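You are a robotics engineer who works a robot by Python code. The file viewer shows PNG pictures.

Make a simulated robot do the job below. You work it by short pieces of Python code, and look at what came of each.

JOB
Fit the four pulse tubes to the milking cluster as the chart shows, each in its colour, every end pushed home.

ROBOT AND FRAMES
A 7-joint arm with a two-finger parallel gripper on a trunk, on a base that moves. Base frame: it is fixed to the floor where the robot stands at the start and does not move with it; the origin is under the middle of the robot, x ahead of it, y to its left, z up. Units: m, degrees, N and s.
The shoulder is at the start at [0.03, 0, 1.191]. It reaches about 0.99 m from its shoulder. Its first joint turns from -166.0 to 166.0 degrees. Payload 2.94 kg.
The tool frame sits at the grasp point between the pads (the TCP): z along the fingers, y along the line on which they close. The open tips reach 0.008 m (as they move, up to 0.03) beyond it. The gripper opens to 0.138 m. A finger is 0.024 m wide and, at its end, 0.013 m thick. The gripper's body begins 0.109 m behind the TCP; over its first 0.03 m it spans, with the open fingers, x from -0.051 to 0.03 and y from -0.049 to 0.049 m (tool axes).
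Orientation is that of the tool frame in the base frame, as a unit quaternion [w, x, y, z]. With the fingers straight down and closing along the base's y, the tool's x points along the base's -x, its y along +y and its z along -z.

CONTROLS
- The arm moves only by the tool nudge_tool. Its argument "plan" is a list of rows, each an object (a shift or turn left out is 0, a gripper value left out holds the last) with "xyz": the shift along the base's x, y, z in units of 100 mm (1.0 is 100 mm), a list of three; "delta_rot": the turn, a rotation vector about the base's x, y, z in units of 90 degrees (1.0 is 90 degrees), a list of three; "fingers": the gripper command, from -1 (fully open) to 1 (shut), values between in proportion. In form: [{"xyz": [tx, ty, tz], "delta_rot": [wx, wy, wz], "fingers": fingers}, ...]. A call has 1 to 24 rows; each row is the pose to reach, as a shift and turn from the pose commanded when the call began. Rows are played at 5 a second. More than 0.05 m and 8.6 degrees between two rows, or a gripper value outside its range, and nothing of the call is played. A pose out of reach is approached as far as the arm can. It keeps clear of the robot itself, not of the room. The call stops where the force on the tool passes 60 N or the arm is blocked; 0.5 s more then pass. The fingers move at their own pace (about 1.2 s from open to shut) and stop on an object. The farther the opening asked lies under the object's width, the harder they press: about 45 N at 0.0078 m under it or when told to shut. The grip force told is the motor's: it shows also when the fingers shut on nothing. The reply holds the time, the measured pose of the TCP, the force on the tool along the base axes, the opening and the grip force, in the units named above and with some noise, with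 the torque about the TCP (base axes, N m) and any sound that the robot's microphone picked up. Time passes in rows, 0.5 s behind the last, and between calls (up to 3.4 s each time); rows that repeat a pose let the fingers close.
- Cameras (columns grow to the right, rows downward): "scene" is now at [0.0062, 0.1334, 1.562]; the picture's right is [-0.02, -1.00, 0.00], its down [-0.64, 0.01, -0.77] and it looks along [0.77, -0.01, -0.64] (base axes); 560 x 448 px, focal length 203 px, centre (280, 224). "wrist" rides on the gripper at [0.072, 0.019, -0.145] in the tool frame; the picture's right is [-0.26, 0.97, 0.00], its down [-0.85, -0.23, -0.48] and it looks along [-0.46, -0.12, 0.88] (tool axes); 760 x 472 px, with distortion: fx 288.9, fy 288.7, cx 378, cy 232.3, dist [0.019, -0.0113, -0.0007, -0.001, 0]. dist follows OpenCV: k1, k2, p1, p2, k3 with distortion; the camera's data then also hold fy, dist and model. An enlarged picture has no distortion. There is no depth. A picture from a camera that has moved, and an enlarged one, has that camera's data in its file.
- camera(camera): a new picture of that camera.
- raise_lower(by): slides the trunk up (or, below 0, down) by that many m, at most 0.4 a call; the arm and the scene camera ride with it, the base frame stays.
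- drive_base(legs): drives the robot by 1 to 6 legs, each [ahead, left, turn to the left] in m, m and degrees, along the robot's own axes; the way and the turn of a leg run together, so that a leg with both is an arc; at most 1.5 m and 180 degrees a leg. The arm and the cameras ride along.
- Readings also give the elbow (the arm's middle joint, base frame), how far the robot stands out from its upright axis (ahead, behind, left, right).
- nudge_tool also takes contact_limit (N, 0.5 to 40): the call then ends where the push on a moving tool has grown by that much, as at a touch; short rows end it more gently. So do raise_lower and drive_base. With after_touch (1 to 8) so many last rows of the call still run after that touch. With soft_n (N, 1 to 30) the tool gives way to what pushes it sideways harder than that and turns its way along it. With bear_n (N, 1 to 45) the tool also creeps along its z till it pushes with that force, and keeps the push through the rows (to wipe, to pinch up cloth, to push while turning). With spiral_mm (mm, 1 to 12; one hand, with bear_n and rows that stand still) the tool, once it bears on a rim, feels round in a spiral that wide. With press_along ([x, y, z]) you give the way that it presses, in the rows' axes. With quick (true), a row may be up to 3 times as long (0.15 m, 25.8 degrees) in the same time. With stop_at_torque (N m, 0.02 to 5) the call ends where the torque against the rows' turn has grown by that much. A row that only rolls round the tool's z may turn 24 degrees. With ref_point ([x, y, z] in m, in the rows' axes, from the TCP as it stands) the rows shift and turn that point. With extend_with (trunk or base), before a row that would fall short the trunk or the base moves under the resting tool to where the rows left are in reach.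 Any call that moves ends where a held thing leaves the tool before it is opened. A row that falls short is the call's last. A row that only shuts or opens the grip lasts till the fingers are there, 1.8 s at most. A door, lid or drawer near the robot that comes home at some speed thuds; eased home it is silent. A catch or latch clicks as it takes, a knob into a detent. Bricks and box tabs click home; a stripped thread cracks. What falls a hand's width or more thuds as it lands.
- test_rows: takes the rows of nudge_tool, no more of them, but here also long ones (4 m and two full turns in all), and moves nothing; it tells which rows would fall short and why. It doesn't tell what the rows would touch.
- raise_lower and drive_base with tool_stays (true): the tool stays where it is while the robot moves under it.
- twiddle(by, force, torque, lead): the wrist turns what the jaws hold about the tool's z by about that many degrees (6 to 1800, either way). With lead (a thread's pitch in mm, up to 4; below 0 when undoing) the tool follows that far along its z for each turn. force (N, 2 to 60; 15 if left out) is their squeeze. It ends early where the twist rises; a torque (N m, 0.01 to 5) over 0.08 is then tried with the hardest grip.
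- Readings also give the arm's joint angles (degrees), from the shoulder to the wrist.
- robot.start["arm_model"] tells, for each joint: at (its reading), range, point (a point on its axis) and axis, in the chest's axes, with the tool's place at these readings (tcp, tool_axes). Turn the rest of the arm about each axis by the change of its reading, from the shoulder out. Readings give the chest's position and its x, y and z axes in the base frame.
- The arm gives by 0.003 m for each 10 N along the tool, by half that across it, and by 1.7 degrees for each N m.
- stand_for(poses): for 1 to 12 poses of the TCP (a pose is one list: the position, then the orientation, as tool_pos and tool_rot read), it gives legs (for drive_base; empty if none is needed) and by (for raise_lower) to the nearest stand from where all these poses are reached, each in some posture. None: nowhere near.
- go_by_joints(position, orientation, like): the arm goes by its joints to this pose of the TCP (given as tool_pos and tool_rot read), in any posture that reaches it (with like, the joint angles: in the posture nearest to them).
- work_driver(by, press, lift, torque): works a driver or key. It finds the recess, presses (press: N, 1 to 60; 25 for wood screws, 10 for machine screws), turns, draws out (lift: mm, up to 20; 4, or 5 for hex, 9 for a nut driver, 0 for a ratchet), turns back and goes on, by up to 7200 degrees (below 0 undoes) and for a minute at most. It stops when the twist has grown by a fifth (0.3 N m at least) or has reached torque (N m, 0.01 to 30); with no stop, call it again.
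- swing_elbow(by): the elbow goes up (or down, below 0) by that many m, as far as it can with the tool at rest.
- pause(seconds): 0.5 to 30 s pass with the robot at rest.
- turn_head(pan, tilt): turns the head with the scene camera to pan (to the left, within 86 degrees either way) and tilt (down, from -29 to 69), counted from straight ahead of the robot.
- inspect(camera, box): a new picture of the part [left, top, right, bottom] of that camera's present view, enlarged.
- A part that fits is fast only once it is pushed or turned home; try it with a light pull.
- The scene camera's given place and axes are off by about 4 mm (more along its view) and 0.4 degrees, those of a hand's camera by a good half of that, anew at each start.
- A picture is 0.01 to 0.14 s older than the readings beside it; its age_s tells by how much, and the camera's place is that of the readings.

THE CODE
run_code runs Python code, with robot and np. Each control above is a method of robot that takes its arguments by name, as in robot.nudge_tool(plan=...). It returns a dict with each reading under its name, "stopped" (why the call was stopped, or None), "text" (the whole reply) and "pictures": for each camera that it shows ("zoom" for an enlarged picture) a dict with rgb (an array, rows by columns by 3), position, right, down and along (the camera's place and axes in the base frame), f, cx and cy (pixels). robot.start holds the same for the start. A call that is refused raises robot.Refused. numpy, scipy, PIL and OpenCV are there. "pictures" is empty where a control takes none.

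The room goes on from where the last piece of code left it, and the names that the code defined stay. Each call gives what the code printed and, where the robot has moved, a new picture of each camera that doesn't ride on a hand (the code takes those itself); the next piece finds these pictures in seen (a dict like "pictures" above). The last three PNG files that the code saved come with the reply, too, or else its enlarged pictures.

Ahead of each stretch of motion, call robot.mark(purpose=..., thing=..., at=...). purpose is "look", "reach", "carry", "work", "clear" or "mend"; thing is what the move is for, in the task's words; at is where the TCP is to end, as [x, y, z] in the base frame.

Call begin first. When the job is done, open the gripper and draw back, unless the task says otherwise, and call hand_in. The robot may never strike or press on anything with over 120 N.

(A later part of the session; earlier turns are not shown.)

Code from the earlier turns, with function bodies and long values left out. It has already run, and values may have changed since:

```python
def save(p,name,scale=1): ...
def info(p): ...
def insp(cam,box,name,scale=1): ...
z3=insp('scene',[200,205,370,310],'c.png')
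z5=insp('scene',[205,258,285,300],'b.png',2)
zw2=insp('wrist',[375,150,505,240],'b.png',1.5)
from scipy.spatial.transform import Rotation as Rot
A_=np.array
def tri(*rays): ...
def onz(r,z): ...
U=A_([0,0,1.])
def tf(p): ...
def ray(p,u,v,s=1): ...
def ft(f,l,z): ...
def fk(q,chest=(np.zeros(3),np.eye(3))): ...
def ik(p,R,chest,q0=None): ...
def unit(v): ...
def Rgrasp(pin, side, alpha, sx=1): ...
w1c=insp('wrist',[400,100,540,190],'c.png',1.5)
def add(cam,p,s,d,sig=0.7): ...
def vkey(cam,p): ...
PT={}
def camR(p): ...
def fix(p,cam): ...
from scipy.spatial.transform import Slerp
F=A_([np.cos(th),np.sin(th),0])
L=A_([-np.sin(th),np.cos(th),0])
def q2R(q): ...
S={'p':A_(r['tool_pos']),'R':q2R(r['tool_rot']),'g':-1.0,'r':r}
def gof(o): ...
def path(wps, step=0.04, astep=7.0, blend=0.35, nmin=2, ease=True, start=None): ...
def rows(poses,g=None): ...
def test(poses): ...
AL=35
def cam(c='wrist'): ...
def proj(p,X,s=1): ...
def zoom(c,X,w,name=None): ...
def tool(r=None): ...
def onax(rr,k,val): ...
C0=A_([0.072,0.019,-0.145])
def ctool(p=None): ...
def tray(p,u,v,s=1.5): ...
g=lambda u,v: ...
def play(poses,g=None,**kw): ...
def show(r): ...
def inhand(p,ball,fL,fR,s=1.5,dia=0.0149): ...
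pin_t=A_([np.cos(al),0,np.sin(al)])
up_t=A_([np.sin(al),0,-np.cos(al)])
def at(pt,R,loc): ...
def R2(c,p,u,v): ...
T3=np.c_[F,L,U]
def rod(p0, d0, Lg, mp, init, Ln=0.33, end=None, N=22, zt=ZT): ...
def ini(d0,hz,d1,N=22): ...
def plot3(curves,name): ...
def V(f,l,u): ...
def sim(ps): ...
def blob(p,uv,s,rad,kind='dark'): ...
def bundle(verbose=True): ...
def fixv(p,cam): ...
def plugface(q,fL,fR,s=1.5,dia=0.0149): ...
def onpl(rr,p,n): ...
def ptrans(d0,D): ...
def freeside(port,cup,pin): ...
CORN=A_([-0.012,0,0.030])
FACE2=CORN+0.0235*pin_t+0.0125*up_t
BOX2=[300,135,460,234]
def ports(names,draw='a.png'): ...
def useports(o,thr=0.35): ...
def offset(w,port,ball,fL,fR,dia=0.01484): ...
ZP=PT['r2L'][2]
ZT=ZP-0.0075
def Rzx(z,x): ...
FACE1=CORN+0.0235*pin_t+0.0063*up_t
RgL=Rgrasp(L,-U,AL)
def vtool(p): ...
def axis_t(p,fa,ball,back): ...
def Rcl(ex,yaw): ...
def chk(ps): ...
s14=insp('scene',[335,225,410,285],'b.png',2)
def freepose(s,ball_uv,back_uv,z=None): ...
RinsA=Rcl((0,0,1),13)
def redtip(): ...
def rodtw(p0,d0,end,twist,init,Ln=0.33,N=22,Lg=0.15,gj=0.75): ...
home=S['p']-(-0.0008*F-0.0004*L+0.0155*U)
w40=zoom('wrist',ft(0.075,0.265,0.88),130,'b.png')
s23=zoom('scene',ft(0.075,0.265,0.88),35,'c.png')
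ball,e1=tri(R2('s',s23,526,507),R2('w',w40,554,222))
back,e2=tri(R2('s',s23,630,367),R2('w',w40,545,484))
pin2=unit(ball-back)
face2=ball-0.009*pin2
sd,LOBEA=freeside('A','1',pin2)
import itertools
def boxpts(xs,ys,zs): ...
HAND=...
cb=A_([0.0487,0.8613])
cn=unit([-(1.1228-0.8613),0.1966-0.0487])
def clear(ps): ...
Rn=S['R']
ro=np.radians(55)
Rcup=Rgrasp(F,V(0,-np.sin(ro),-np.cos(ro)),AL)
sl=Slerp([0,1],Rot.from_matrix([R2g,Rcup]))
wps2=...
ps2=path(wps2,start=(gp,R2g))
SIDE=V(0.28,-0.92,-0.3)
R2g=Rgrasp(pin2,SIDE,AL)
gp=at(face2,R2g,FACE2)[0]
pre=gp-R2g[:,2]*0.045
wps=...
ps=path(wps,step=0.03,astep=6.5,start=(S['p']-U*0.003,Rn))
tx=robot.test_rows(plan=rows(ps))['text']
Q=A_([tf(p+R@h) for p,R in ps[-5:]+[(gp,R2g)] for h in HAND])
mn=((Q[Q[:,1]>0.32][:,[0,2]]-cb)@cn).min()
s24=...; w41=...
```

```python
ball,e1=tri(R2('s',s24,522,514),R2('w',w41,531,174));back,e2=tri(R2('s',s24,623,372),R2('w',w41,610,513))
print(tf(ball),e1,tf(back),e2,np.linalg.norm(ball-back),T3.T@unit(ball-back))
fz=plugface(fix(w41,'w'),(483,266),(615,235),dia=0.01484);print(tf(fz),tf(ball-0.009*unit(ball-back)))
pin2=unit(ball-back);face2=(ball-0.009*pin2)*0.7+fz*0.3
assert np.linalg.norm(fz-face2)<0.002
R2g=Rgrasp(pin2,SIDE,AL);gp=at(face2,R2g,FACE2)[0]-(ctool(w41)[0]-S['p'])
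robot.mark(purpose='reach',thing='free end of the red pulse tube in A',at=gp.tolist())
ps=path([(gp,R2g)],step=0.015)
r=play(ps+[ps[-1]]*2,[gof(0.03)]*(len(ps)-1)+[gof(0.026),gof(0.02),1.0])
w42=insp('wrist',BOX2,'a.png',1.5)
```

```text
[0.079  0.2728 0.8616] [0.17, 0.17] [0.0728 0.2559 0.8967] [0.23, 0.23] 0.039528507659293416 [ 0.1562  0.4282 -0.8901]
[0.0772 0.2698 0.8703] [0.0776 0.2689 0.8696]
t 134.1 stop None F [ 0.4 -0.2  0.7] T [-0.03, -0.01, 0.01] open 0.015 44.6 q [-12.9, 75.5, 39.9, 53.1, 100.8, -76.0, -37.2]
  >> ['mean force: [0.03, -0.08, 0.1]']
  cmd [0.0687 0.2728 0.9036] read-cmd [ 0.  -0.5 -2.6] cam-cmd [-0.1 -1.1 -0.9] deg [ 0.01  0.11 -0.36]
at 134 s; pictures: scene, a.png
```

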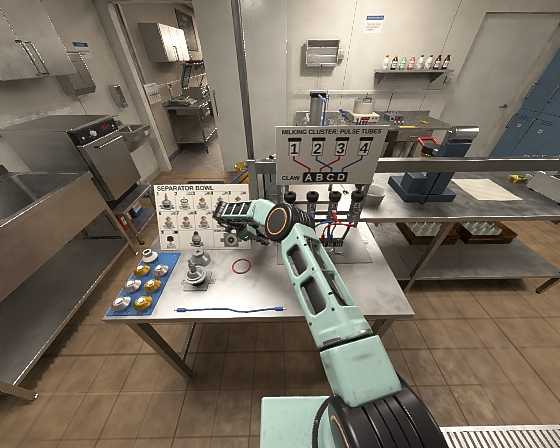

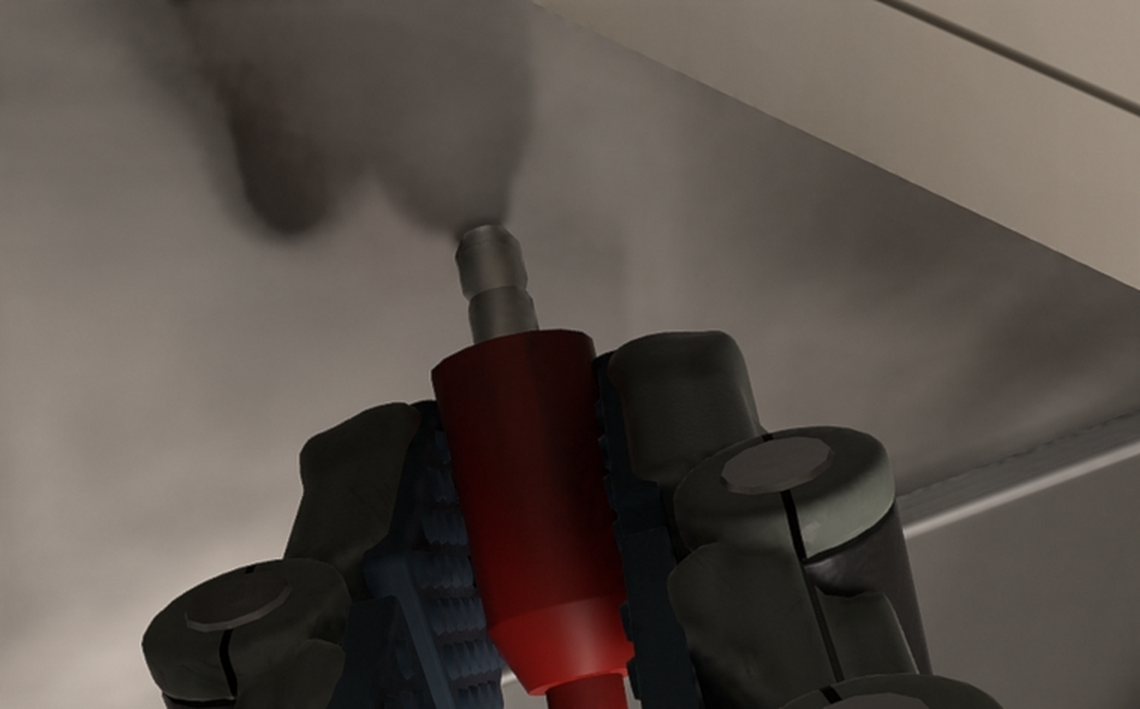

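```python
fa=inhand(w42,(491,260),(431,372),(592,337),dia=0.01484);axis_t(w42,fa,(491,260),(581,683))
print('above corner',(fa-CORN)@up_t,'ahead',(fa-CORN)@pin_t)
sl=Slerp([0,1],Rot.from_matrix([R2g,Rcup]))
wps2=[at(ft(0.035,0.25,0.95),sl(0.3).as_matrix(),fa),at(ft(0.055,0.18,1.01),sl(0.85).as_matrix(),fa),at(PT['1']-0.021*F+0.0015*U,Rcup,fa)]
ps=path(wps2,step=0.025,astep=6.5);clear(ps[::2])
tx=robot.test_rows(plan=rows(ps))['text'];print(len(ps),tx)
if 'every row' in tx and (fa-CORN)@pin_t>0.0212:
    robot.mark(purpose='carry',thing='red pulse tube from A to cup 1',at=wps2[-1][0].tolist())
    r=play(ps)
    save(cam(),'a.png',1.5)
    w43=insp('wrist',BOX2,'b.png',1.5)
```

```text
face [14.032  -0.3493 30.9755] ball on y=0 [22.1585  0.     33.5445]
len 39.5 yaw 0.64
above corner 0.014132234734737976 ahead 0.021883696879943914
[(0.043, None, 0.868), (0.073, None, 0.894), (0.105, 0.063, 0.923), (0.119, 0.054, 0.94), (0.126, 0.066, 0.952), (0.133, 0.065, 0.965), (0.126, 0.069, 0.973), (0.151, 0.086, 0.973)]
16 every row is in reach
t 137.8 stop None F [-0.   1.2 -0.3] T [0.01, -0.01, -0.02] open 0.015 44.7 q [-9.5, 56.8, 28.9, 84.3, 83.9, -78.0, 63.4]
  cmd [0.0618 0.1643 1.0208] read-cmd [-0.1 -0.6  0. ] cam-cmd [-0.  -0.1 -1.8] deg [-0.19  0.16 -0.08]
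at 138 s; pictures: scene, a.png, b.png
```

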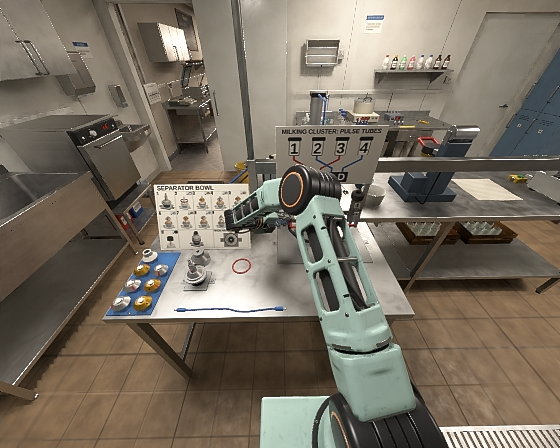

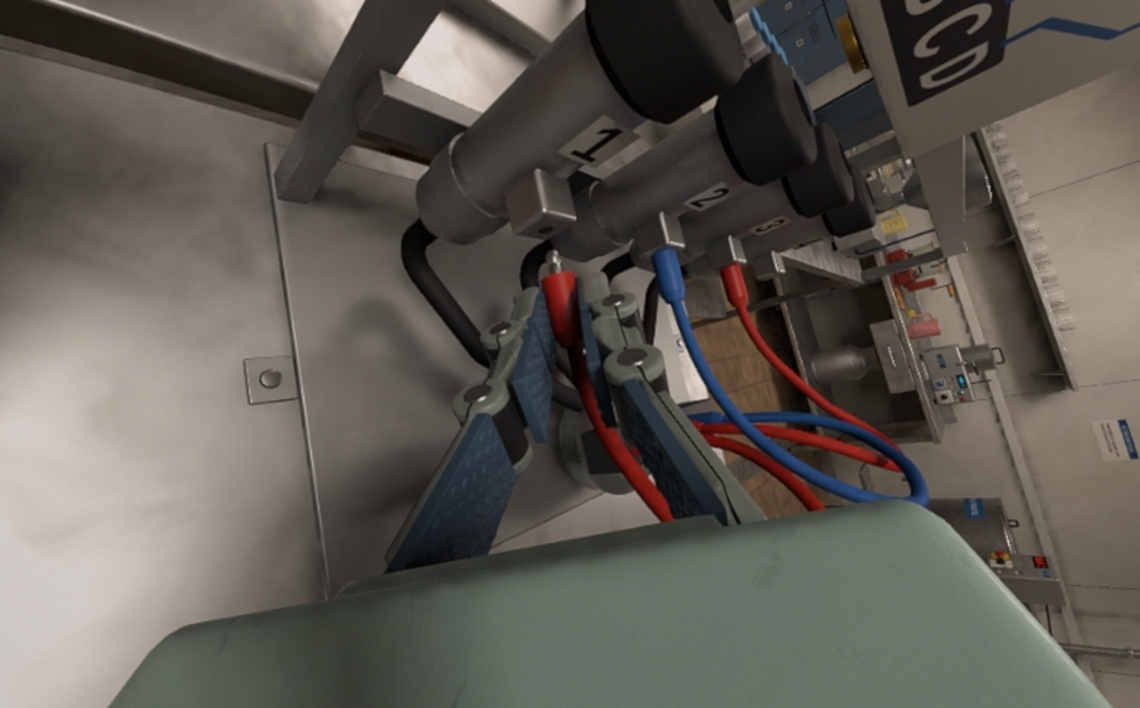

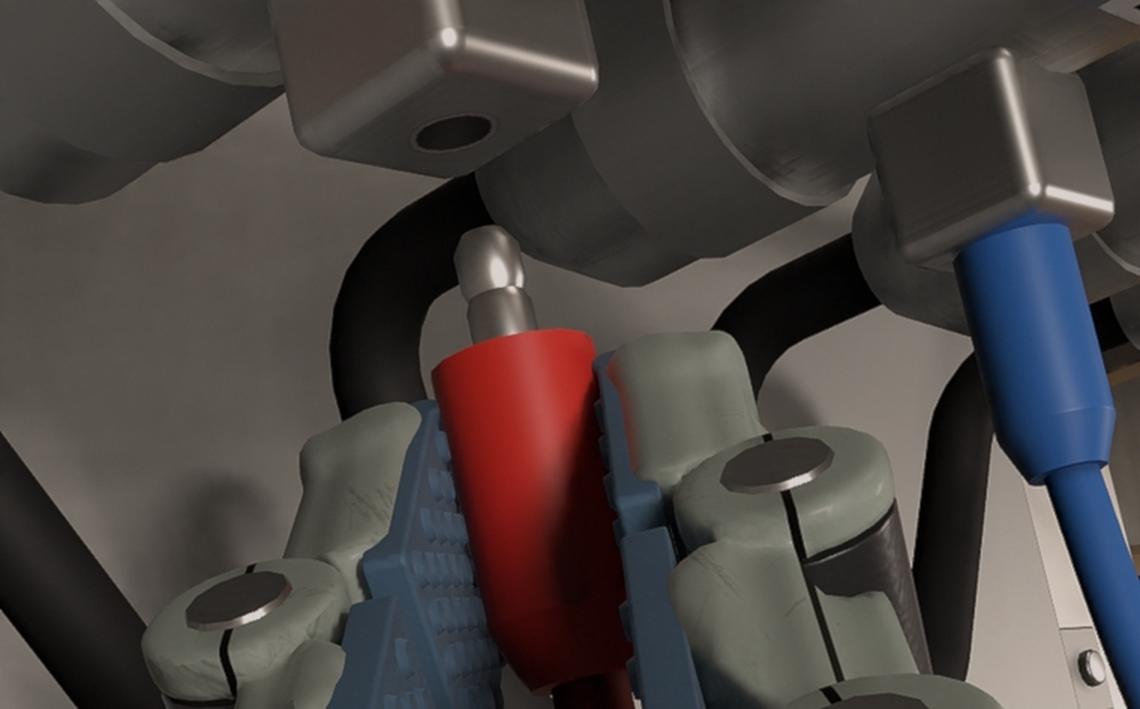

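```python
o=ports('1');w43=insp('wrist',BOX2,'b.png',1.5)
add('w',w43,1.5,{'2':(1012.3,252.5)},1.2);useports(o)
e=offset(w43,'1',(489,260),(431,372),(592,337))
assert np.linalg.norm(e-(e@F)*F)<0.003
home=S['p']-e
robot.mark(purpose='work',thing='red pulse tube into cup 1',at=home.tolist())
r=play([(home-F*h,Rcup) for h in (0.017,0.014,0.0115,0.0092)])
w44=insp('wrist',BOX2,'c.png',1.5)
```

```text
1 [-8.6 -0.2] 0.84
s [ 3.5 -0.   3.8] [ 0.08 -0.26  0.01]
w [ 0.2  0.3 -2.1] [-0.12  0.06  0.09]
rms 0.25 max 1.07 cost 45.0 204
face-port [-21.28  -0.81   0.31] ball-port [-12.22  -0.72   0.21] along view 0.41
t 139.0 stop None F [-1.7 -1.6 -1. ] T [-0.09, 0.02, -0.1] open 0.015 44.8 q [-9.7, 58.2, 28.7, 81.2, 83.9, -77.6, 62.0]
  cmd [0.0739 0.165  1.0206] read-cmd [ 0.3 -0.8 -0.4] cam-cmd [ 0.3 -0.8 -1.6] deg [ 0.22  0.05 -0.24]
at 139 s; pictures: scene, a.png, b.png, c.png
```

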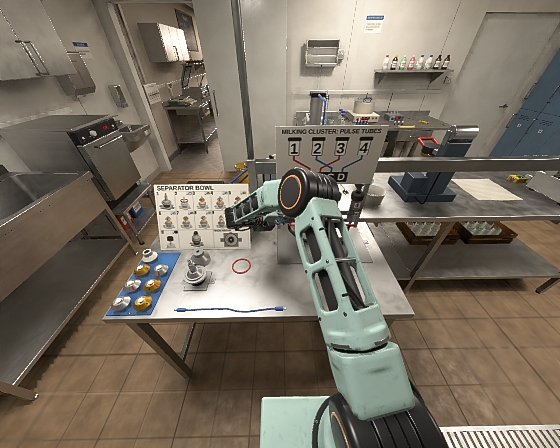

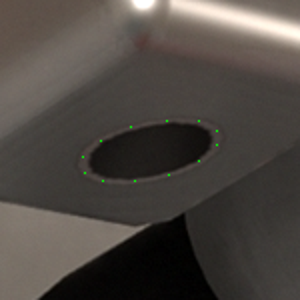

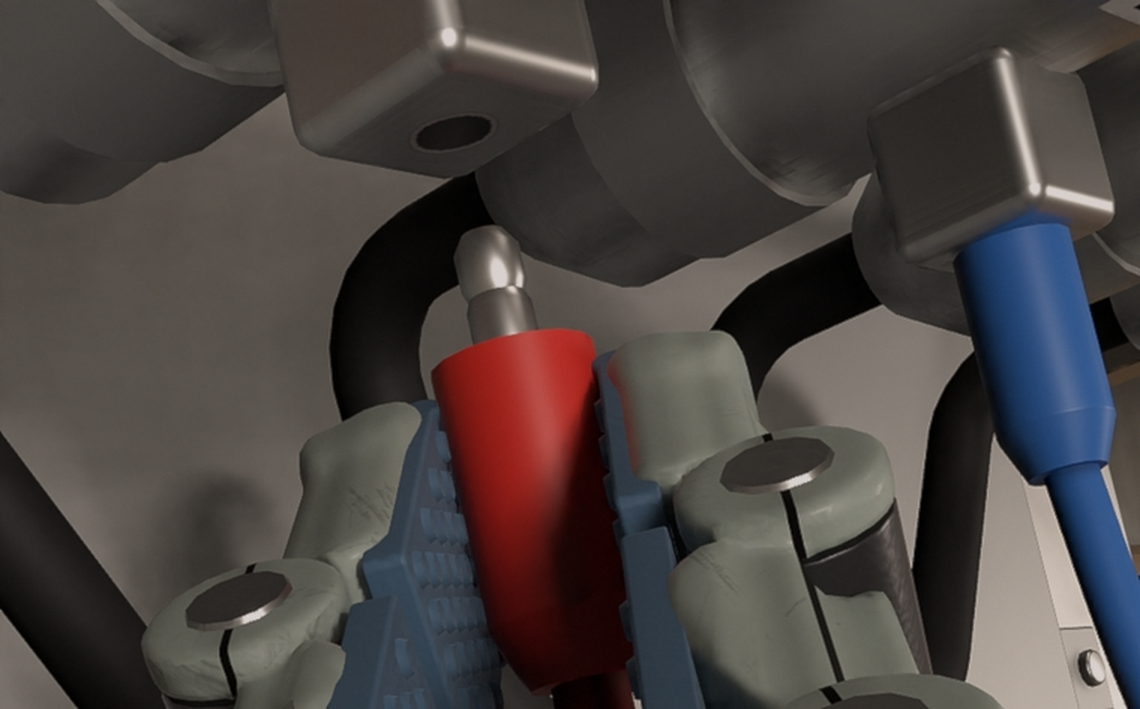

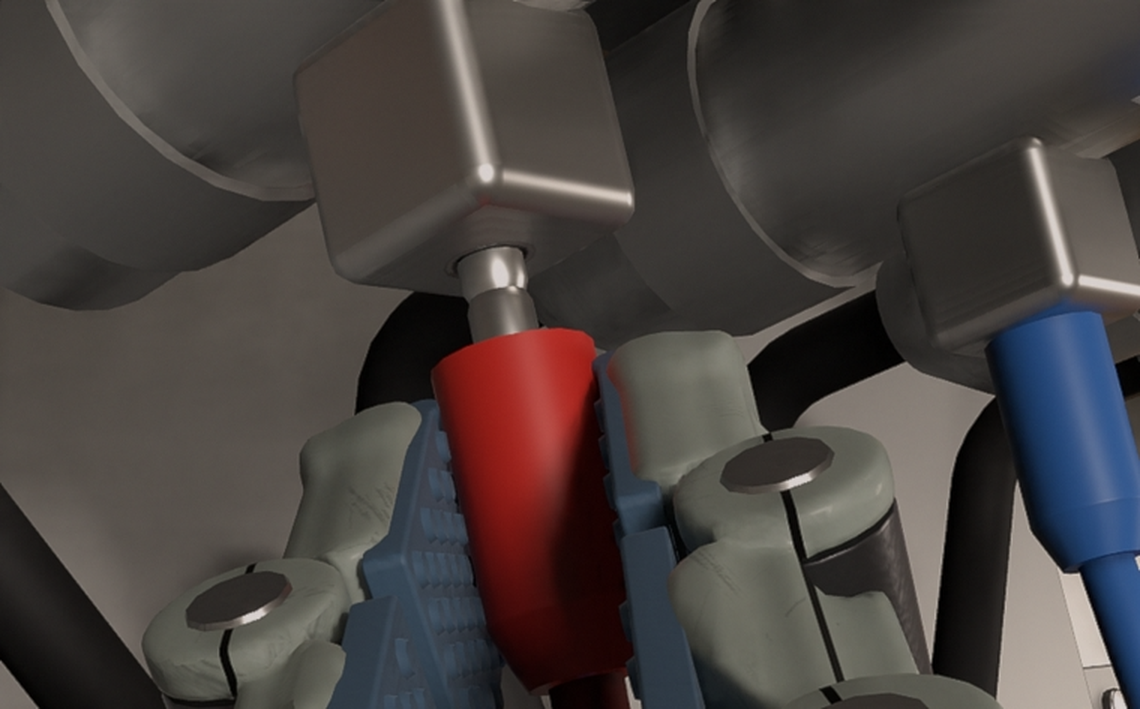

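```python
home=home-0.0003*L-0.0003*U
r=play([(home+F*h,Rcup) for h in (-0.0065,-0.004,-0.0015,0.001,0.003,0.005,0.0065,0.008)],contact_limit=22)
w44=insp('wrist',BOX2,'a.png',1.5)
```

```text
t 140.8 stop None F [-16.   -0.2   2.2] T [-0.07, 0.06, -0.18] open 0.015 45.2 q [-10.1, 59.8, 28.5, 77.6, 84.2, -77.5, 59.7]
  >> ['heard: snap']
  cmd [0.0911 0.1647 1.0203] read-cmd [-6.2  0.8  0.9] cam-cmd [-6.6  0.1  0.2] deg [-0.03  0.15 -0.52]
at 141 s; pictures: scene, a.png
```

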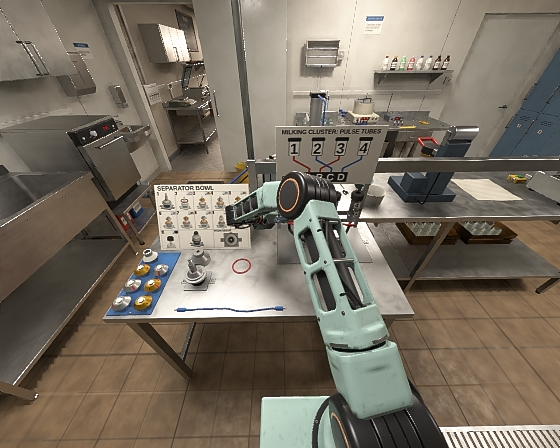

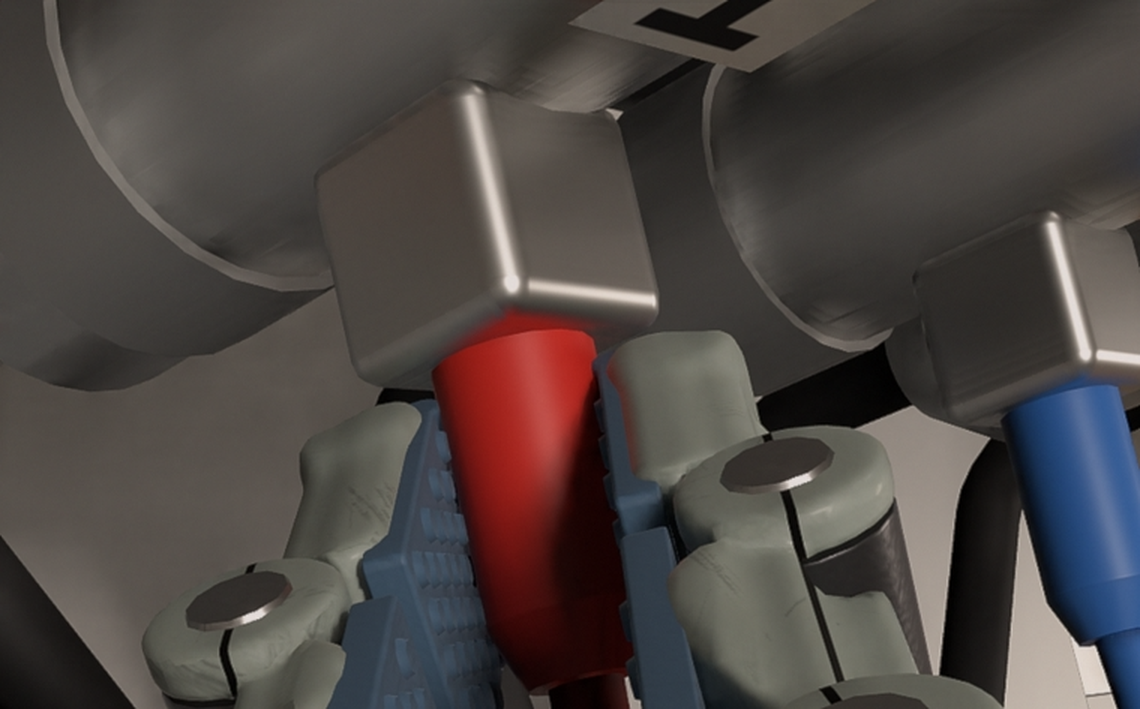

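```python
robot.mark(purpose='work',thing='red pulse tube in cup 1, light pull',at=(home-F*0.001).tolist())
r=play([(home+F*h,Rcup) for h in (0.003,-0.001,-0.001,-0.001)])
w44=insp('wrist',BOX2,'a.png',1.5)
print('base',tf(onz(R2('s',z5,116,378),0.868)),tf(onz(R2('s',z5,416,318),0.868)))
print('spindle top',tf(tri(ray(fix(z3,'s'),58,174),R2('w',zw2,1014,688))[0]),'disc front',tf(onz(R2('w',w1c,945,449),0.92)),tf(onz(R2('s',z5,235,254),0.92)))
gp=at(PT['b1L']-L*0.009,RgL,FACE1)[0];hover=gp+U*0.03-L*0.008
Rn=S['R']
wps=[(S['p']-Rn[:,2]*0.05,Rn),(ft(-0.03,0.33,1.08),Rzx(V(0.74,0.2,-0.62),V(0.05,0.95,0.3))),(ft(-0.22,0.43,1.0),Rzx(V(0.2,0.45,-0.87),V(0,0.9,0.4))),(hover,RgL)]
ps=path(wps,step=0.04,astep=7.4);print(len(ps));sim(ps[::2]+ps[-1:]);test(ps);chk(ps)
for p,R in ps[::2]: print(tf(p),tf(p+R@A_([-0.05,0,-0.11])),tf(p+R@A_([-0.09,0,-0.17])),tf(p+R@C0))
```

```text
t 141.7 stop None F [3.8 1.2 0.9] T [-0.04, 0.02, 0.01] open 0.015 44.7 q [-9.7, 58.8, 28.4, 79.6, 83.6, -76.8, 60.9]
  >> ['mean force: [3.33, 0.97, -0.41]']
  cmd [0.0821 0.1647 1.0203] read-cmd [2.5 0.3 0.7] cam-cmd [ 0.9  0.2 -1.1] deg [0.18 0.02 0.16]
base [-0.1737  0.5729  0.868 ] [-0.1731  0.4854  0.868 ]
spindle top [-0.1252  0.5311  0.9944] disc front [-0.1762  0.5254  0.92  ] [-0.1805  0.5293  0.92  ]
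21
[-11.  58.  29.  81.  85. -78.  61.] 0.0
[-11.  52.  31.  88.  84. -77.  62.] 0.0
[ -8.  45.  35. 101.  79. -68.  61.] 0.0
[ -3.  39.  38. 110.  72. -57.  60.] 0.0
[  2.  34.  41. 116.  65. -44.  57.] 0.0
[  7.  30.  44. 120.  60. -30.  55.] 0.0
[  7.  27.  44. 122.  73. -19.  45.] 0.0
[ 13.  33.  56. 123.  96. -18.  22.] 0.0
[ 15.  43.  63. 122. 106. -21.  11.] 0.0
[  7.  55.  59. 116. 105. -19.  10.] 0.0
[  4.  62.  59. 111. 105. -18.   7.] 0.0
[  4.  62.  59. 111. 105. -18.   7.] 0.0
every row is in reach
max step 0.03947781703980138 7.3033961523632716
[0.0742 0.174  1.0268] [-0.0299  0.2243  1.062 ] [-0.097   0.2457  1.077 ] [0.05   0.2942 1.1341]
[0.0461 0.2099 1.0468] [-0.0618  0.2493  1.0842] [-0.1306  0.2639  1.1005] [0.0119 0.3262 1.1558]
[0.0269 0.2402 1.0553] [-0.0857  0.2511  1.0978] [-0.1552  0.2479  1.117 ] [-0.0302  0.3424  1.1687]
[0.0078 0.2704 1.0636] [-0.1021  0.2521  1.1105] [-0.1677  0.2315  1.1323] [-0.0678  0.3531  1.1819]
[-0.0113  0.3005  1.0719] [-0.1111  0.2547  1.1224] [-0.1685  0.218   1.1459] [-0.0999  0.3597  1.1953]
[-0.0367  0.3313  1.0753] [-0.1201  0.2628  1.1298] [-0.166   0.2134  1.1553] [-0.1282  0.3659  1.2057]
[-0.0969  0.3652  1.0518] [-0.1609  0.2854  1.1162] [-0.1957  0.2301  1.1466] [-0.1661  0.384   1.1982]
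[-0.1624  0.3997  1.0243] [-0.2044  0.3115  1.0953] [-0.2272  0.2518  1.1288] [-0.202   0.4058  1.1823]
[-0.2188  0.4391  0.9929] [-0.2394  0.3442  1.0647] [-0.2504  0.2811  1.098 ] [-0.229   0.4343  1.1555]
[-0.2401  0.4977  0.9468] [-0.2468  0.3965  1.0124] [-0.2504  0.3306  1.0414] [-0.2309  0.48    1.1086]
[-0.2496  0.5295  0.9218] [-0.2496  0.4254  0.9833] [-0.2496  0.3582  1.0095] [-0.2306  0.5053  1.0819]
at 142 s; pictures: scene, a.png
```

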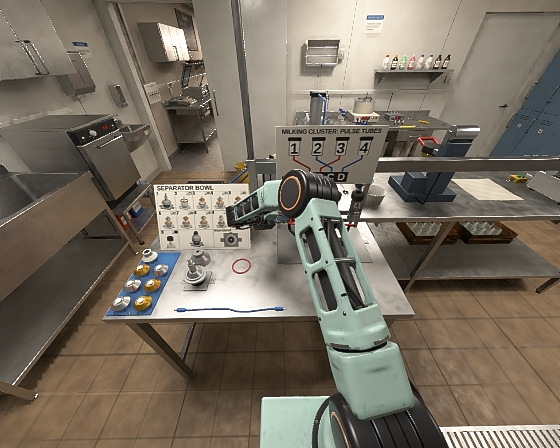

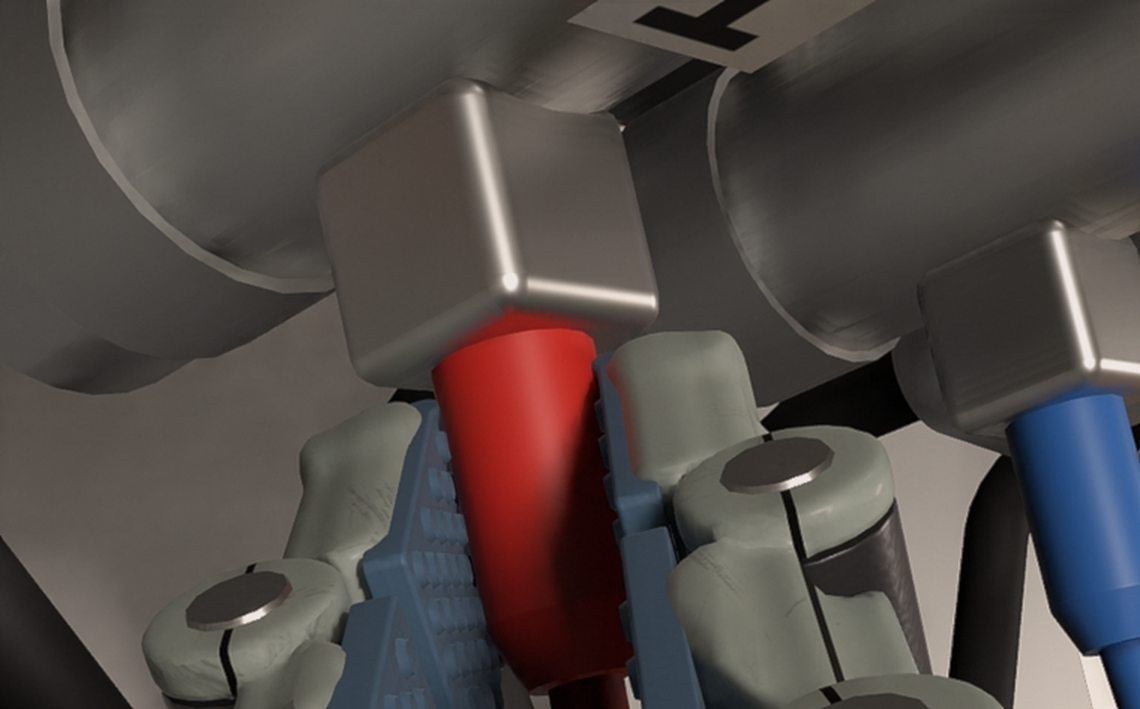

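```python
wps=[(S['p']-Rn[:,2]*0.055,Rn),(ft(-0.08,0.37,1.08),Rzx(V(0.56,0.55,-0.62),V(-0.35,0.85,0.4))),(ft(-0.225,0.45,1.0),Rzx(V(0.15,0.55,-0.82),V(-0.05,0.83,0.55))),(hover,RgL)]
ps=path(wps,step=0.04,astep=7.8);print(len(ps));sim(ps[::2]+ps[-1:]);test(ps);chk(ps)
for p,R in ps[::2]: print(tf(p+R[:,2]*0.03),tf(p+R@A_([-0.05,0,-0.11])),tf(p+R@A_([-0.09,0,-0.17])),tf(p+R@C0))
```

```text
23
[-11.  58.  29.  80.  84. -78.  61.] 0.0
[-12.  53.  31.  88.  85. -78.  62.] 0.0
[ -8.  45.  35. 102.  78. -69.  63.] 0.0
[ -3.  39.  38. 113.  70. -57.  64.] 0.0
[  3.  33.  41. 120.  59. -45.  64.] 0.0
[ 11.  31.  46. 124.  46. -33.  66.] 0.0
[ 23.  33.  55. 125.  33. -21.  65.] 0.0
[ 24.  34.  57. 124.  31. -10.  63.] 0.0
[ 11.  30.  47. 124.  39.  -1.  70.] 0.0
[ -1.  31.  38. 122.  42.   6.  79.] 0.0
[-10.  41.  34. 116.  42.   8.  82.] 0.0
[-15.  47.  32. 111.  42.   8.  83.] 0.0
[-15.  47.  32. 111.  42.   8.  83.] 0.0
every row is in reach
max step 0.03842960755424719 7.493773473078262
[0.0916 0.1536 1.0125] [-0.0297  0.224   1.0618] [-0.0968  0.2455  1.0768] [0.0502 0.2939 1.134 ]
[0.0632 0.1912 1.0325] [-0.0632  0.2504  1.0838] [-0.1318  0.2658  1.0998] [0.0111 0.3264 1.1558]
[0.0441 0.2258 1.038 ] [-0.0912  0.2505  1.0946] [-0.1609  0.2479  1.1128] [-0.0356  0.3408  1.1668]
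[0.0241 0.2605 1.0427] [-0.1109  0.2485  1.1038] [-0.1769  0.2278  1.1239] [-0.0776  0.3482  1.1773]
[0.0024 0.2956 1.0475] [-0.1228  0.248   1.1119] [-0.1807  0.2106  1.1332] [-0.1135  0.3511  1.1877]
[-0.021   0.3305  1.0525] [-0.1277  0.2509  1.1189] [-0.1733  0.1995  1.1406] [-0.1422  0.3512  1.1976]
[-0.0462  0.3648  1.0578] [-0.1266  0.2591  1.1245] [-0.1569  0.1972  1.1458] [-0.1634  0.3504  1.2069]
[-0.0869  0.3983  1.0475] [-0.1422  0.28    1.1185] [-0.16    0.2137  1.1406] [-0.1833  0.3627  1.2075]
[-0.1517  0.4317  1.0119] [-0.1899  0.3131  1.093 ] [-0.2026  0.2468  1.1183] [-0.2082  0.3954  1.1898]
[-0.2122  0.4677  0.9745] [-0.2323  0.3487  1.0614] [-0.2397  0.2823  1.0884] [-0.228   0.4303  1.1603]
[-0.2393  0.5184  0.9248] [-0.2458  0.3979  1.0116] [-0.2483  0.3309  1.0383] [-0.2309  0.4783  1.1105]
[-0.2496  0.5467  0.8973] [-0.2496  0.4254  0.9833] [-0.2496  0.3582  1.0095] [-0.2306  0.5053  1.0819]
at 142 s; pictures: scene
```

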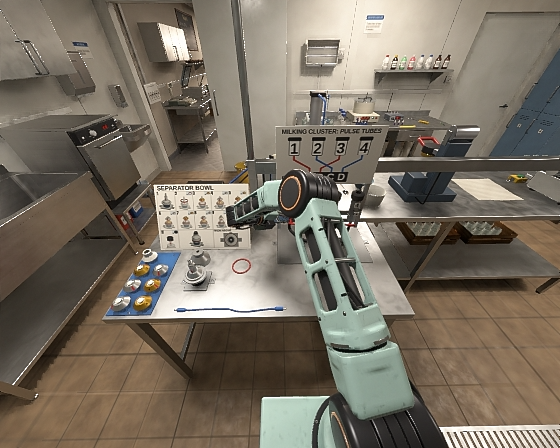

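```python
wps[2]=(ft(-0.237,0.45,1.0),wps[2][1]);ps=path(wps,step=0.041,astep=7.9);print(len(ps));chk(ps)
tx=robot.test_rows(plan=rows(ps))['text'];print(tx)
if 'every row' in tx:
    robot.mark(purpose='reach',thing='second blue pulse tube',at=hover.tolist())
    r=play([(S['p'],S['R'])]+ps,gof(0.028))
    save(cam(),'a.png',1.5)
    w45=zoom('wrist',PT['b1L']-L*0.02,160,'b.png')
    s25=insp('scene',[168,262,293,362],'c.png',2)
```

```text
23
max step 0.039052321417996805 7.524715590296974
every row is in reach
t 147.4 stop None F [ 0.1  0.3 -0.7] T [-0.05, -0.03, -0.01] open 0.0275 0.1 q [-14.9, 46.9, 32.0, 110.9, 41.7, 8.8, 83.3]
  cmd [-0.2496  0.5295  0.9218] read-cmd [-1.1 -0.4 -3.1] cam-cmd [ 0.9 -1.5 -3.7] deg [-0.22  0.13  0.09]
at 147 s; pictures: scene, a.png, b.png, c.png
```

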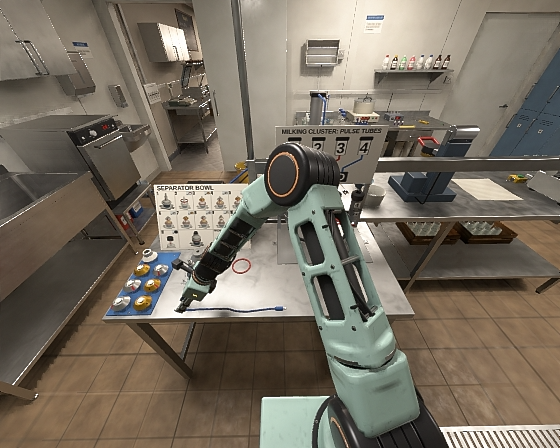

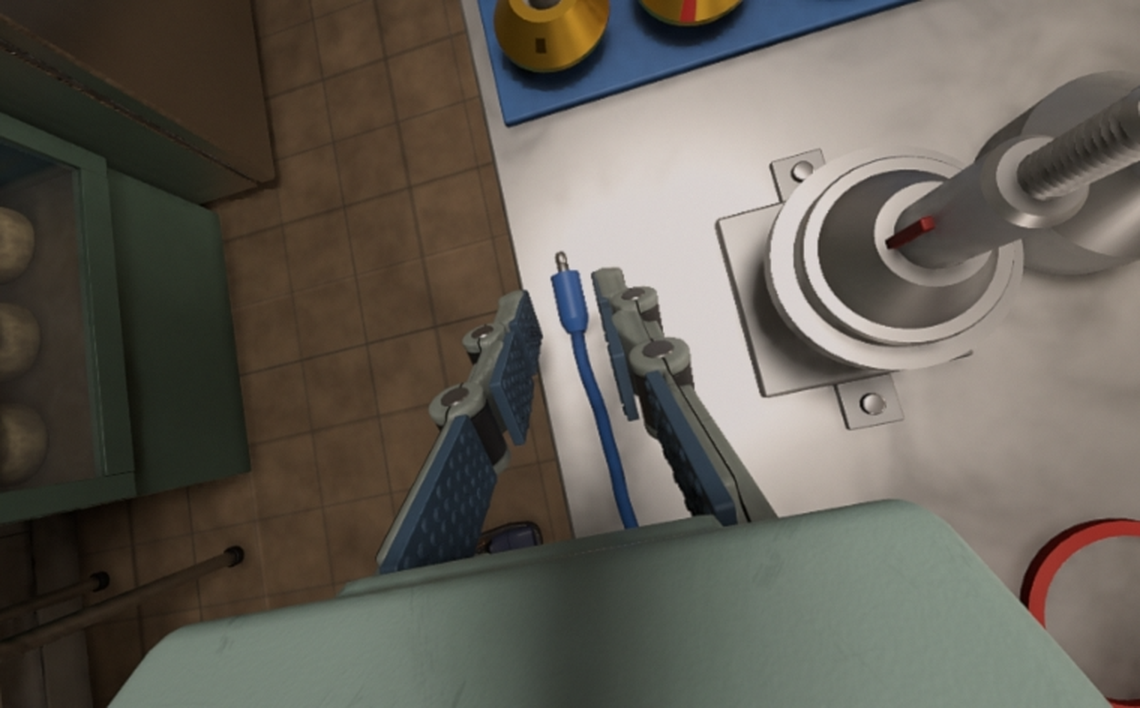

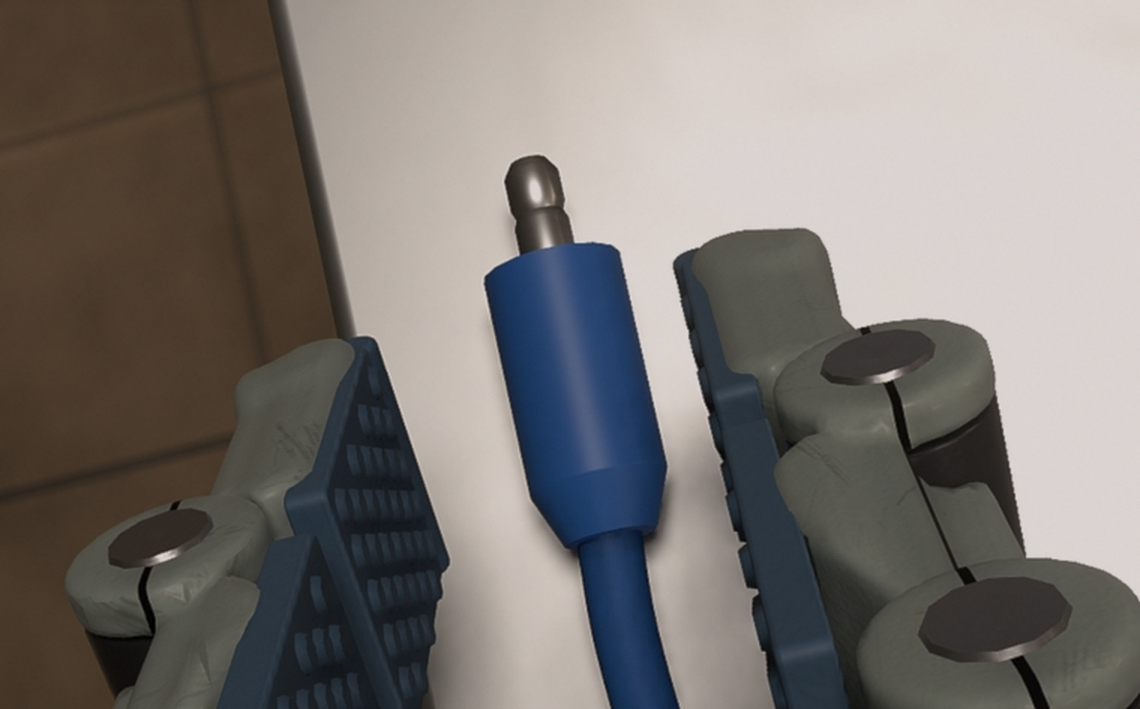

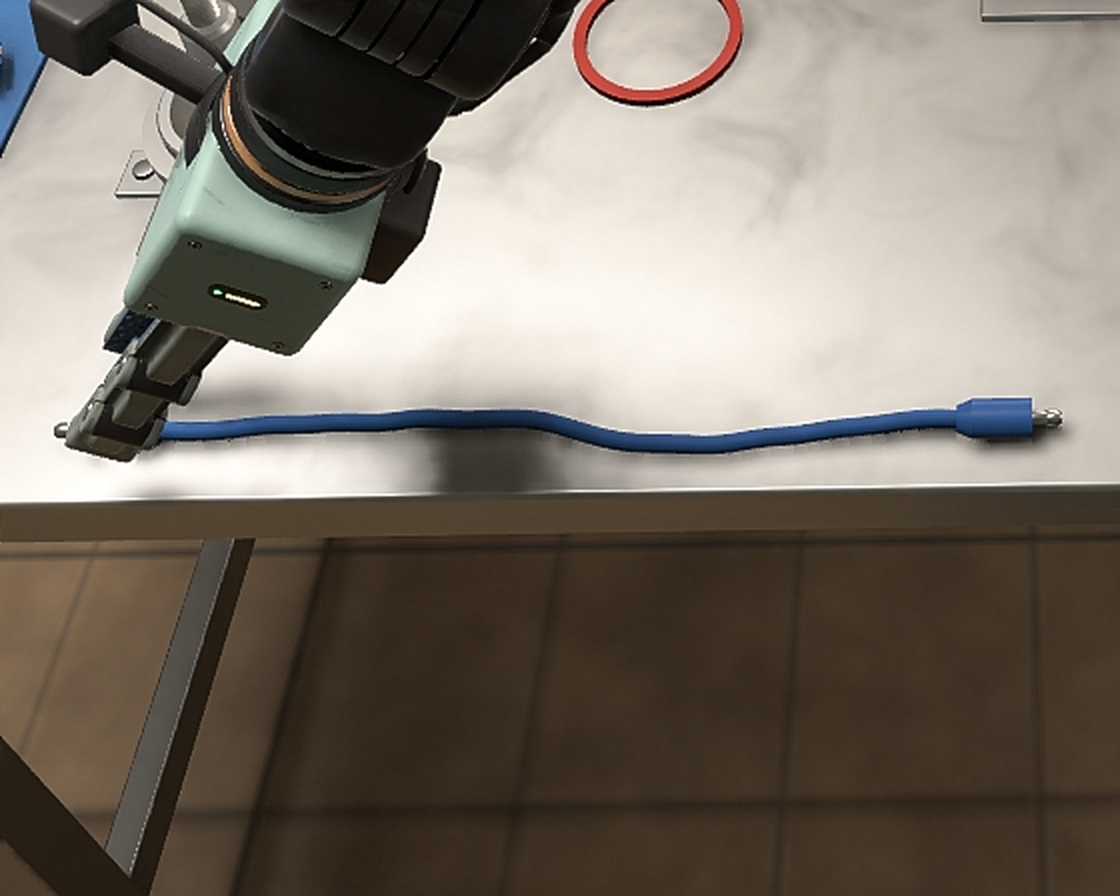

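```python
q=fix(w45,'w');fz=plugface(q,(484,279),(620,252),dia=0.01484);fw=onz(ray(q,552,265.5,1.5),ZP);print(tf(fz),tf(fw),tf(onz(ray(q,599,484,1.5),ZP)))
t,Rv=ctool(w45);gp=S['p']+fw-(t+Rv@FACE1);gp[2]=S['p'][2]-0.0259;print(tf(gp))
robot.mark(purpose='reach',thing='second blue pulse tube',at=gp.tolist())
ps=path([(gp,RgL)],step=0.012)
r=play(ps+[ps[-1]]*2,[gof(0.028)]*(len(ps)+1)+[1.0])
w46=insp('wrist',BOX2,'a.png',1.5)
print('table right edge',tf(onz(R2('s',s14,905,793),ZT)),tf(onz(R2('s',s14,585,195),ZT)))
RinsD=Rcl((0,0,1),2)
wps=[at(ft(-0.243,0.555,0.925),Rgrasp(-V(0.0,-0.98,0.17),V(0.25,0,-0.95),AL),FACE1),
     at(ft(-0.14,0.41,1.13),Rgrasp(-V(-0.12,-0.7,0.7),V(0.95,-0.25,-0.12),AL),FACE1),
     at(ft(-0.045,0.15,1.135),Rgrasp(-V(-0.2,-0.42,0.88),V(0.93,-0.36,0.04),AL),FACE1),
     at(ft(-0.078,-0.02,1.06),Rcl((-0.14,-0.3,0.94),-12),FACE1),
     at(ft(-0.06,-0.048,0.985),Rcl((-0.11,-0.14,0.98),-2),FACE1),
     at(PT['D']+U*0.019,RinsD,FACE1)]
ps=path(wps,step=0.036,astep=7);print(len(ps));sim(ps[::2]+ps[-1:]);test(ps);chk(ps)
D=None
for p,R in ps[4::2]:
    d0=T3.T@(-R@pin_t);P,D=rod(tf(p+R@(FACE1-0.03*pin_t)),d0,0.15,0.1,ini(d0,[0,-1,0],[0,-1,-.5]) if D is None else D,zt=ZT);print(P[0],P[-1])
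```

```text
[-0.2491  0.5676  0.8664] [-0.2491  0.5675  0.8668] [-0.2493  0.5432  0.8668]
[-0.2499  0.5382  0.8959]
t 149.5 stop None F [ 0.9 -0.4  0.4] T [0.01, -0.01, -0.01] open 0.0148 44.2 q [-15.3, 51.3, 32.7, 109.0, 41.4, 6.1, 81.8]
  >> ['mean force: [-0.18, 0.17, 0.15]']
  cmd [-0.2499  0.5382  0.8959] read-cmd [-1.  -0.9 -2.4] cam-cmd [-0.8 -0.5 -1.3] deg [-0.23  0.21  0.12]
table right edge [-0.1268 -0.2723  0.8593] [ 0.1109 -0.2741  0.8593]
32
[-18.  48.  31. 110.  42.   5.  83.] 0.0
[-35.  37.  15. 113.  41.   5.  90.] 0.0
[-59.  29.  -9. 116.  34.   7.  97.] 0.0
[-81.  27. -33. 119.  25.   7. 101.] 0.0
[-100.   28.  -55.  123.   19.    6.  101.] 0.0
[-114.   32.  -70.  127.   15.    2.   98.] 0.0
[-122.   36.  -81.  131.   11.   -3.   93.] 0.0
[-122.   36.  -87.  135.    6.   -9.   88.] 0.0
[-117.   33.  -89.  138.    0.  -12.   83.] 0.0
[-109.   30.  -91.  140.   -6.  -16.   79.] 0.0
[-98.  28. -89. 140. -12. -21.  74.] 0.0
[-84.  25. -85. 143. -21. -31.  70.] 0.0
[-64.  27. -78. 146. -32. -45.  68.] 0.0
[-43.  37. -70. 146. -38. -62.  65.] 0.0
[-31.  51. -63. 140. -37. -73.  57.] 0.0
[-31.  56. -63. 130. -41. -67.  58.] 0.0
[-32.  56. -64. 127. -42. -64.  59.] 0.0
would fall short: row 6, 7, 8, 9, 10, 11, 12, 13, 14, 15, 16 (row 6: the arm would meet the robot's body; short by 0.029 m and 8.0 degrees; another posture of the arm reaches the last pose; with extend_with the robot looks for a place from which the rows are in reach)
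max step 0.03507294720232584 6.819739733785585
[-0.2283  0.5055  0.9592] [-0.2198  0.1525  0.8631]
[-0.208   0.478   1.0009] [-0.1959  0.1456  0.8632]
[-0.1883  0.4513  1.0435] [-0.1819  0.1528  0.8632]
[-0.1694  0.4254  1.0869] [-0.176   0.1799  0.8632]
[-0.1513  0.3993  1.1297] [-0.176   0.1813  0.8941]
[-0.1303  0.3526  1.152 ] [-0.1739  0.1325  0.9263]
[-0.106   0.2867  1.1552] [-0.1636  0.0651  0.9393]
[-0.0816  0.2204  1.158 ] [-0.1561 -0.0005  0.9518]
[-0.06    0.1544  1.1584] [-0.1539 -0.0628  0.9617]
[-0.0597  0.0909  1.1411] [-0.1612 -0.1259  0.9523]
[-0.0713  0.0287  1.1138] [-0.1729 -0.1905  0.9321]
[-0.0768 -0.0241  1.0785] [-0.1836 -0.2441  0.9067]
[-0.0572 -0.0473  1.0285] [-0.1897 -0.258   0.8751]
[-0.0102 -0.0508  1.0095] [-0.1599 -0.2543  0.8779]
at 150 s; pictures: scene, a.png
```

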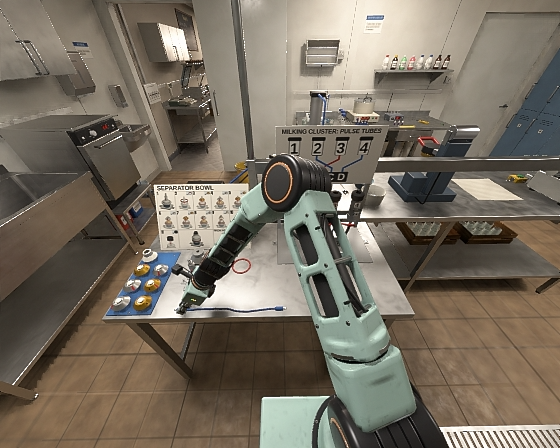

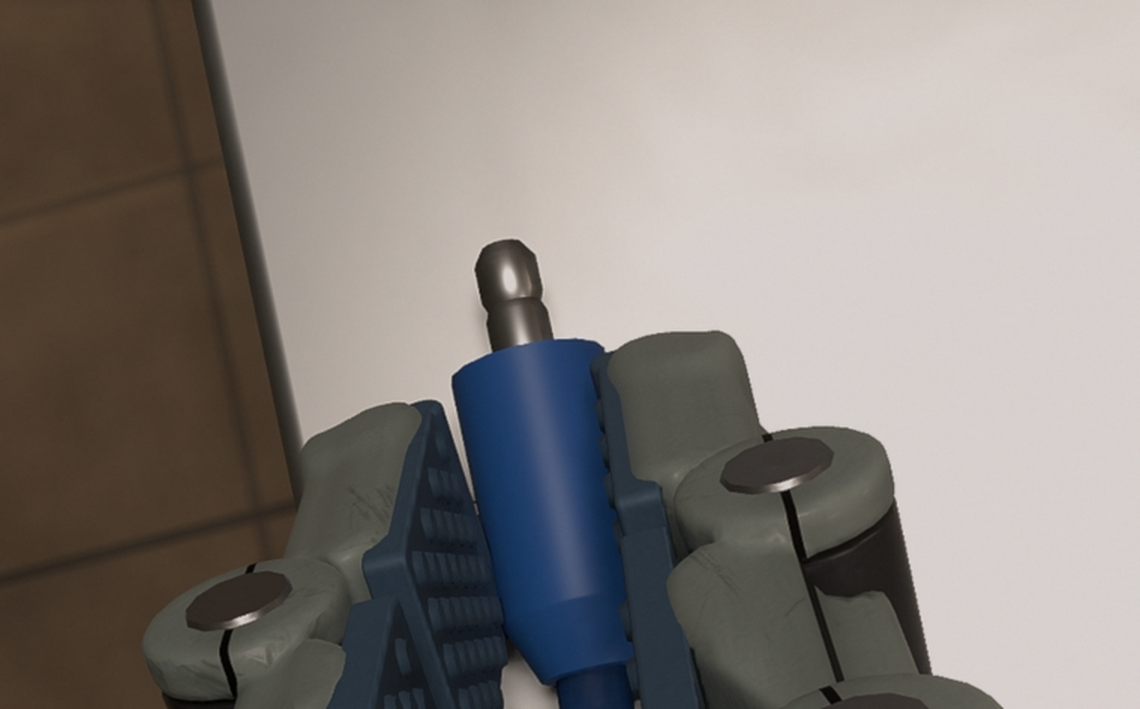

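```python
fa=inhand(w46,(508,272),(451,379),(604,346),dia=0.01484);axis_t(w46,fa,(508,272),(590,670))
print('above corner',(fa-CORN)@up_t,'ahead',(fa-CORN)@pin_t)
wps=[at(ft(-0.245,0.562,0.91),Rgrasp(-V(0.0,-1,0.06),V(0.33,0,-0.94),AL),FACE1),
     at(ft(-0.195,0.51,1.05),Rgrasp(-V(-0.03,-0.95,0.3),V(0.86,-0.18,-0.48),AL),FACE1),
     at(ft(-0.07,0.35,1.135),Rgrasp(-V(-0.24,-0.66,0.71),V(0.96,-0.24,0.1),AL),FACE1),
     at(ft(-0.03,0.14,1.135),Rgrasp(-V(-0.2,-0.4,0.89),V(0.96,-0.25,0.1),AL),FACE1),
     at(ft(-0.075,-0.03,1.07),Rcl((-0.14,-0.26,0.95),-8),FACE1),
     at(ft(-0.06,-0.05,0.985),Rcl((-0.11,-0.12,0.98),0),FACE1),
     at(PT['D']+U*0.019,RinsD,FACE1)]
ps=path(wps,step=0.036,astep=7);print(len(ps));sim(ps[::2]+ps[-1:]);test(ps);chk(ps)
print(robot.test_rows(plan=rows(ps[:24]))['text'])
```

```text
face [ 9.8745 -0.0167 40.0427] ball on y=0 [17.1061  0.     46.0002]
len 39.1 yaw 1.04
above corner 0.004320203674094832 ahead 0.02367878599015318
33
[-15.  50.  34. 111.  41.   3.  82.] 0.0
[-18.  45.  35. 117.  40.  -9.  81.] 0.0
[-24.  37.  32. 123.  43. -18.  78.] 0.0
[-30.  29.  28. 127.  49. -25.  70.] 0.0
[-35.  24.  25. 130.  52. -34.  61.] 0.0
[-36.  20.  22. 133.  53. -39.  51.] 0.0
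[-35.  16.  18. 134.  52. -42.  39.] 0.0
[-33.  15.  14. 136.  47. -45.  30.] 0.0
[-29.  12.  10. 138.  39. -46.  25.] 0.0
[-23.   9.   5. 140.  31. -40.  22.] 0.0
[-17.   6.   0. 141.  22. -34.  20.] 0.0
[-10.   6.  -4. 142.   7. -32.  24.] 0.0
[ -1.   7.  -8. 145. -14. -36.  32.] 0.0
[  7.  12. -13. 145. -30. -43.  35.] 0.0
[ 12.  23. -15. 142. -37. -52.  29.] 0.0
[ 10.  32. -16. 134. -37. -50.  23.] 0.0
[  7.  33. -16. 127. -38. -40.  24.] 0.0
[  7.  33. -16. 127. -38. -40.  24.] 0.0
every row is in reach
max step 0.03477776908084641 6.7623439879423595
every row is in reach
at 150 s; pictures: scene
```

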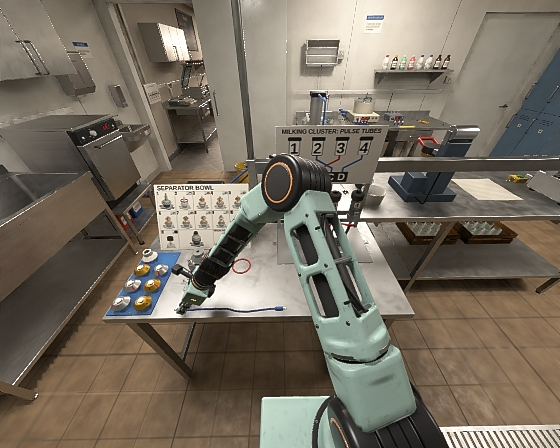

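```python
wps[4]=at(ft(-0.08,-0.04,1.075),Rcl((-0.14,-0.26,0.95),-6),FACE1)
for st in np.arange(0.036,0.05,0.001):
    ps=path(wps[:5],step=st,astep=min(8.4,st*190))
    if len(ps)<=24: break
print(st,len(ps));chk(ps)
tx=robot.test_rows(plan=rows(ps))['text'];print(tx)
if 'every row' in tx:
    robot.mark(purpose='carry',thing='second blue pulse tube to claw port D',at=wps[-1][0].tolist())
    r=play(ps)
    wf2=cam();save(wf2,'a.png',1.5)
    w47=insp('wrist',BOX2,'b.png',1.5)
    s26=zoom('scene',ft(-0.05,-0.05,0.97),130,'c.png')
```

```text
0.044000000000000004 24
max step 0.04300620300192415 8.171178570365626
every row is in reach
t 154.7 stop None F [-0.7  0.2 -0.1] T [0.05, -0.05, 0.02] open 0.0148 44.8 q [11.4, 13.2, -18.1, 144.5, -43.1, -46.8, 39.0]
  cmd [-0.1091 -0.0447  1.1018] read-cmd [-1.6 -1.9 -1.2] cam-cmd [-0.6 -0.7 -0.3] deg [ 0.11 -0.08 -0.25]
at 156 s; pictures: scene, a.png, b.png, c.png
```

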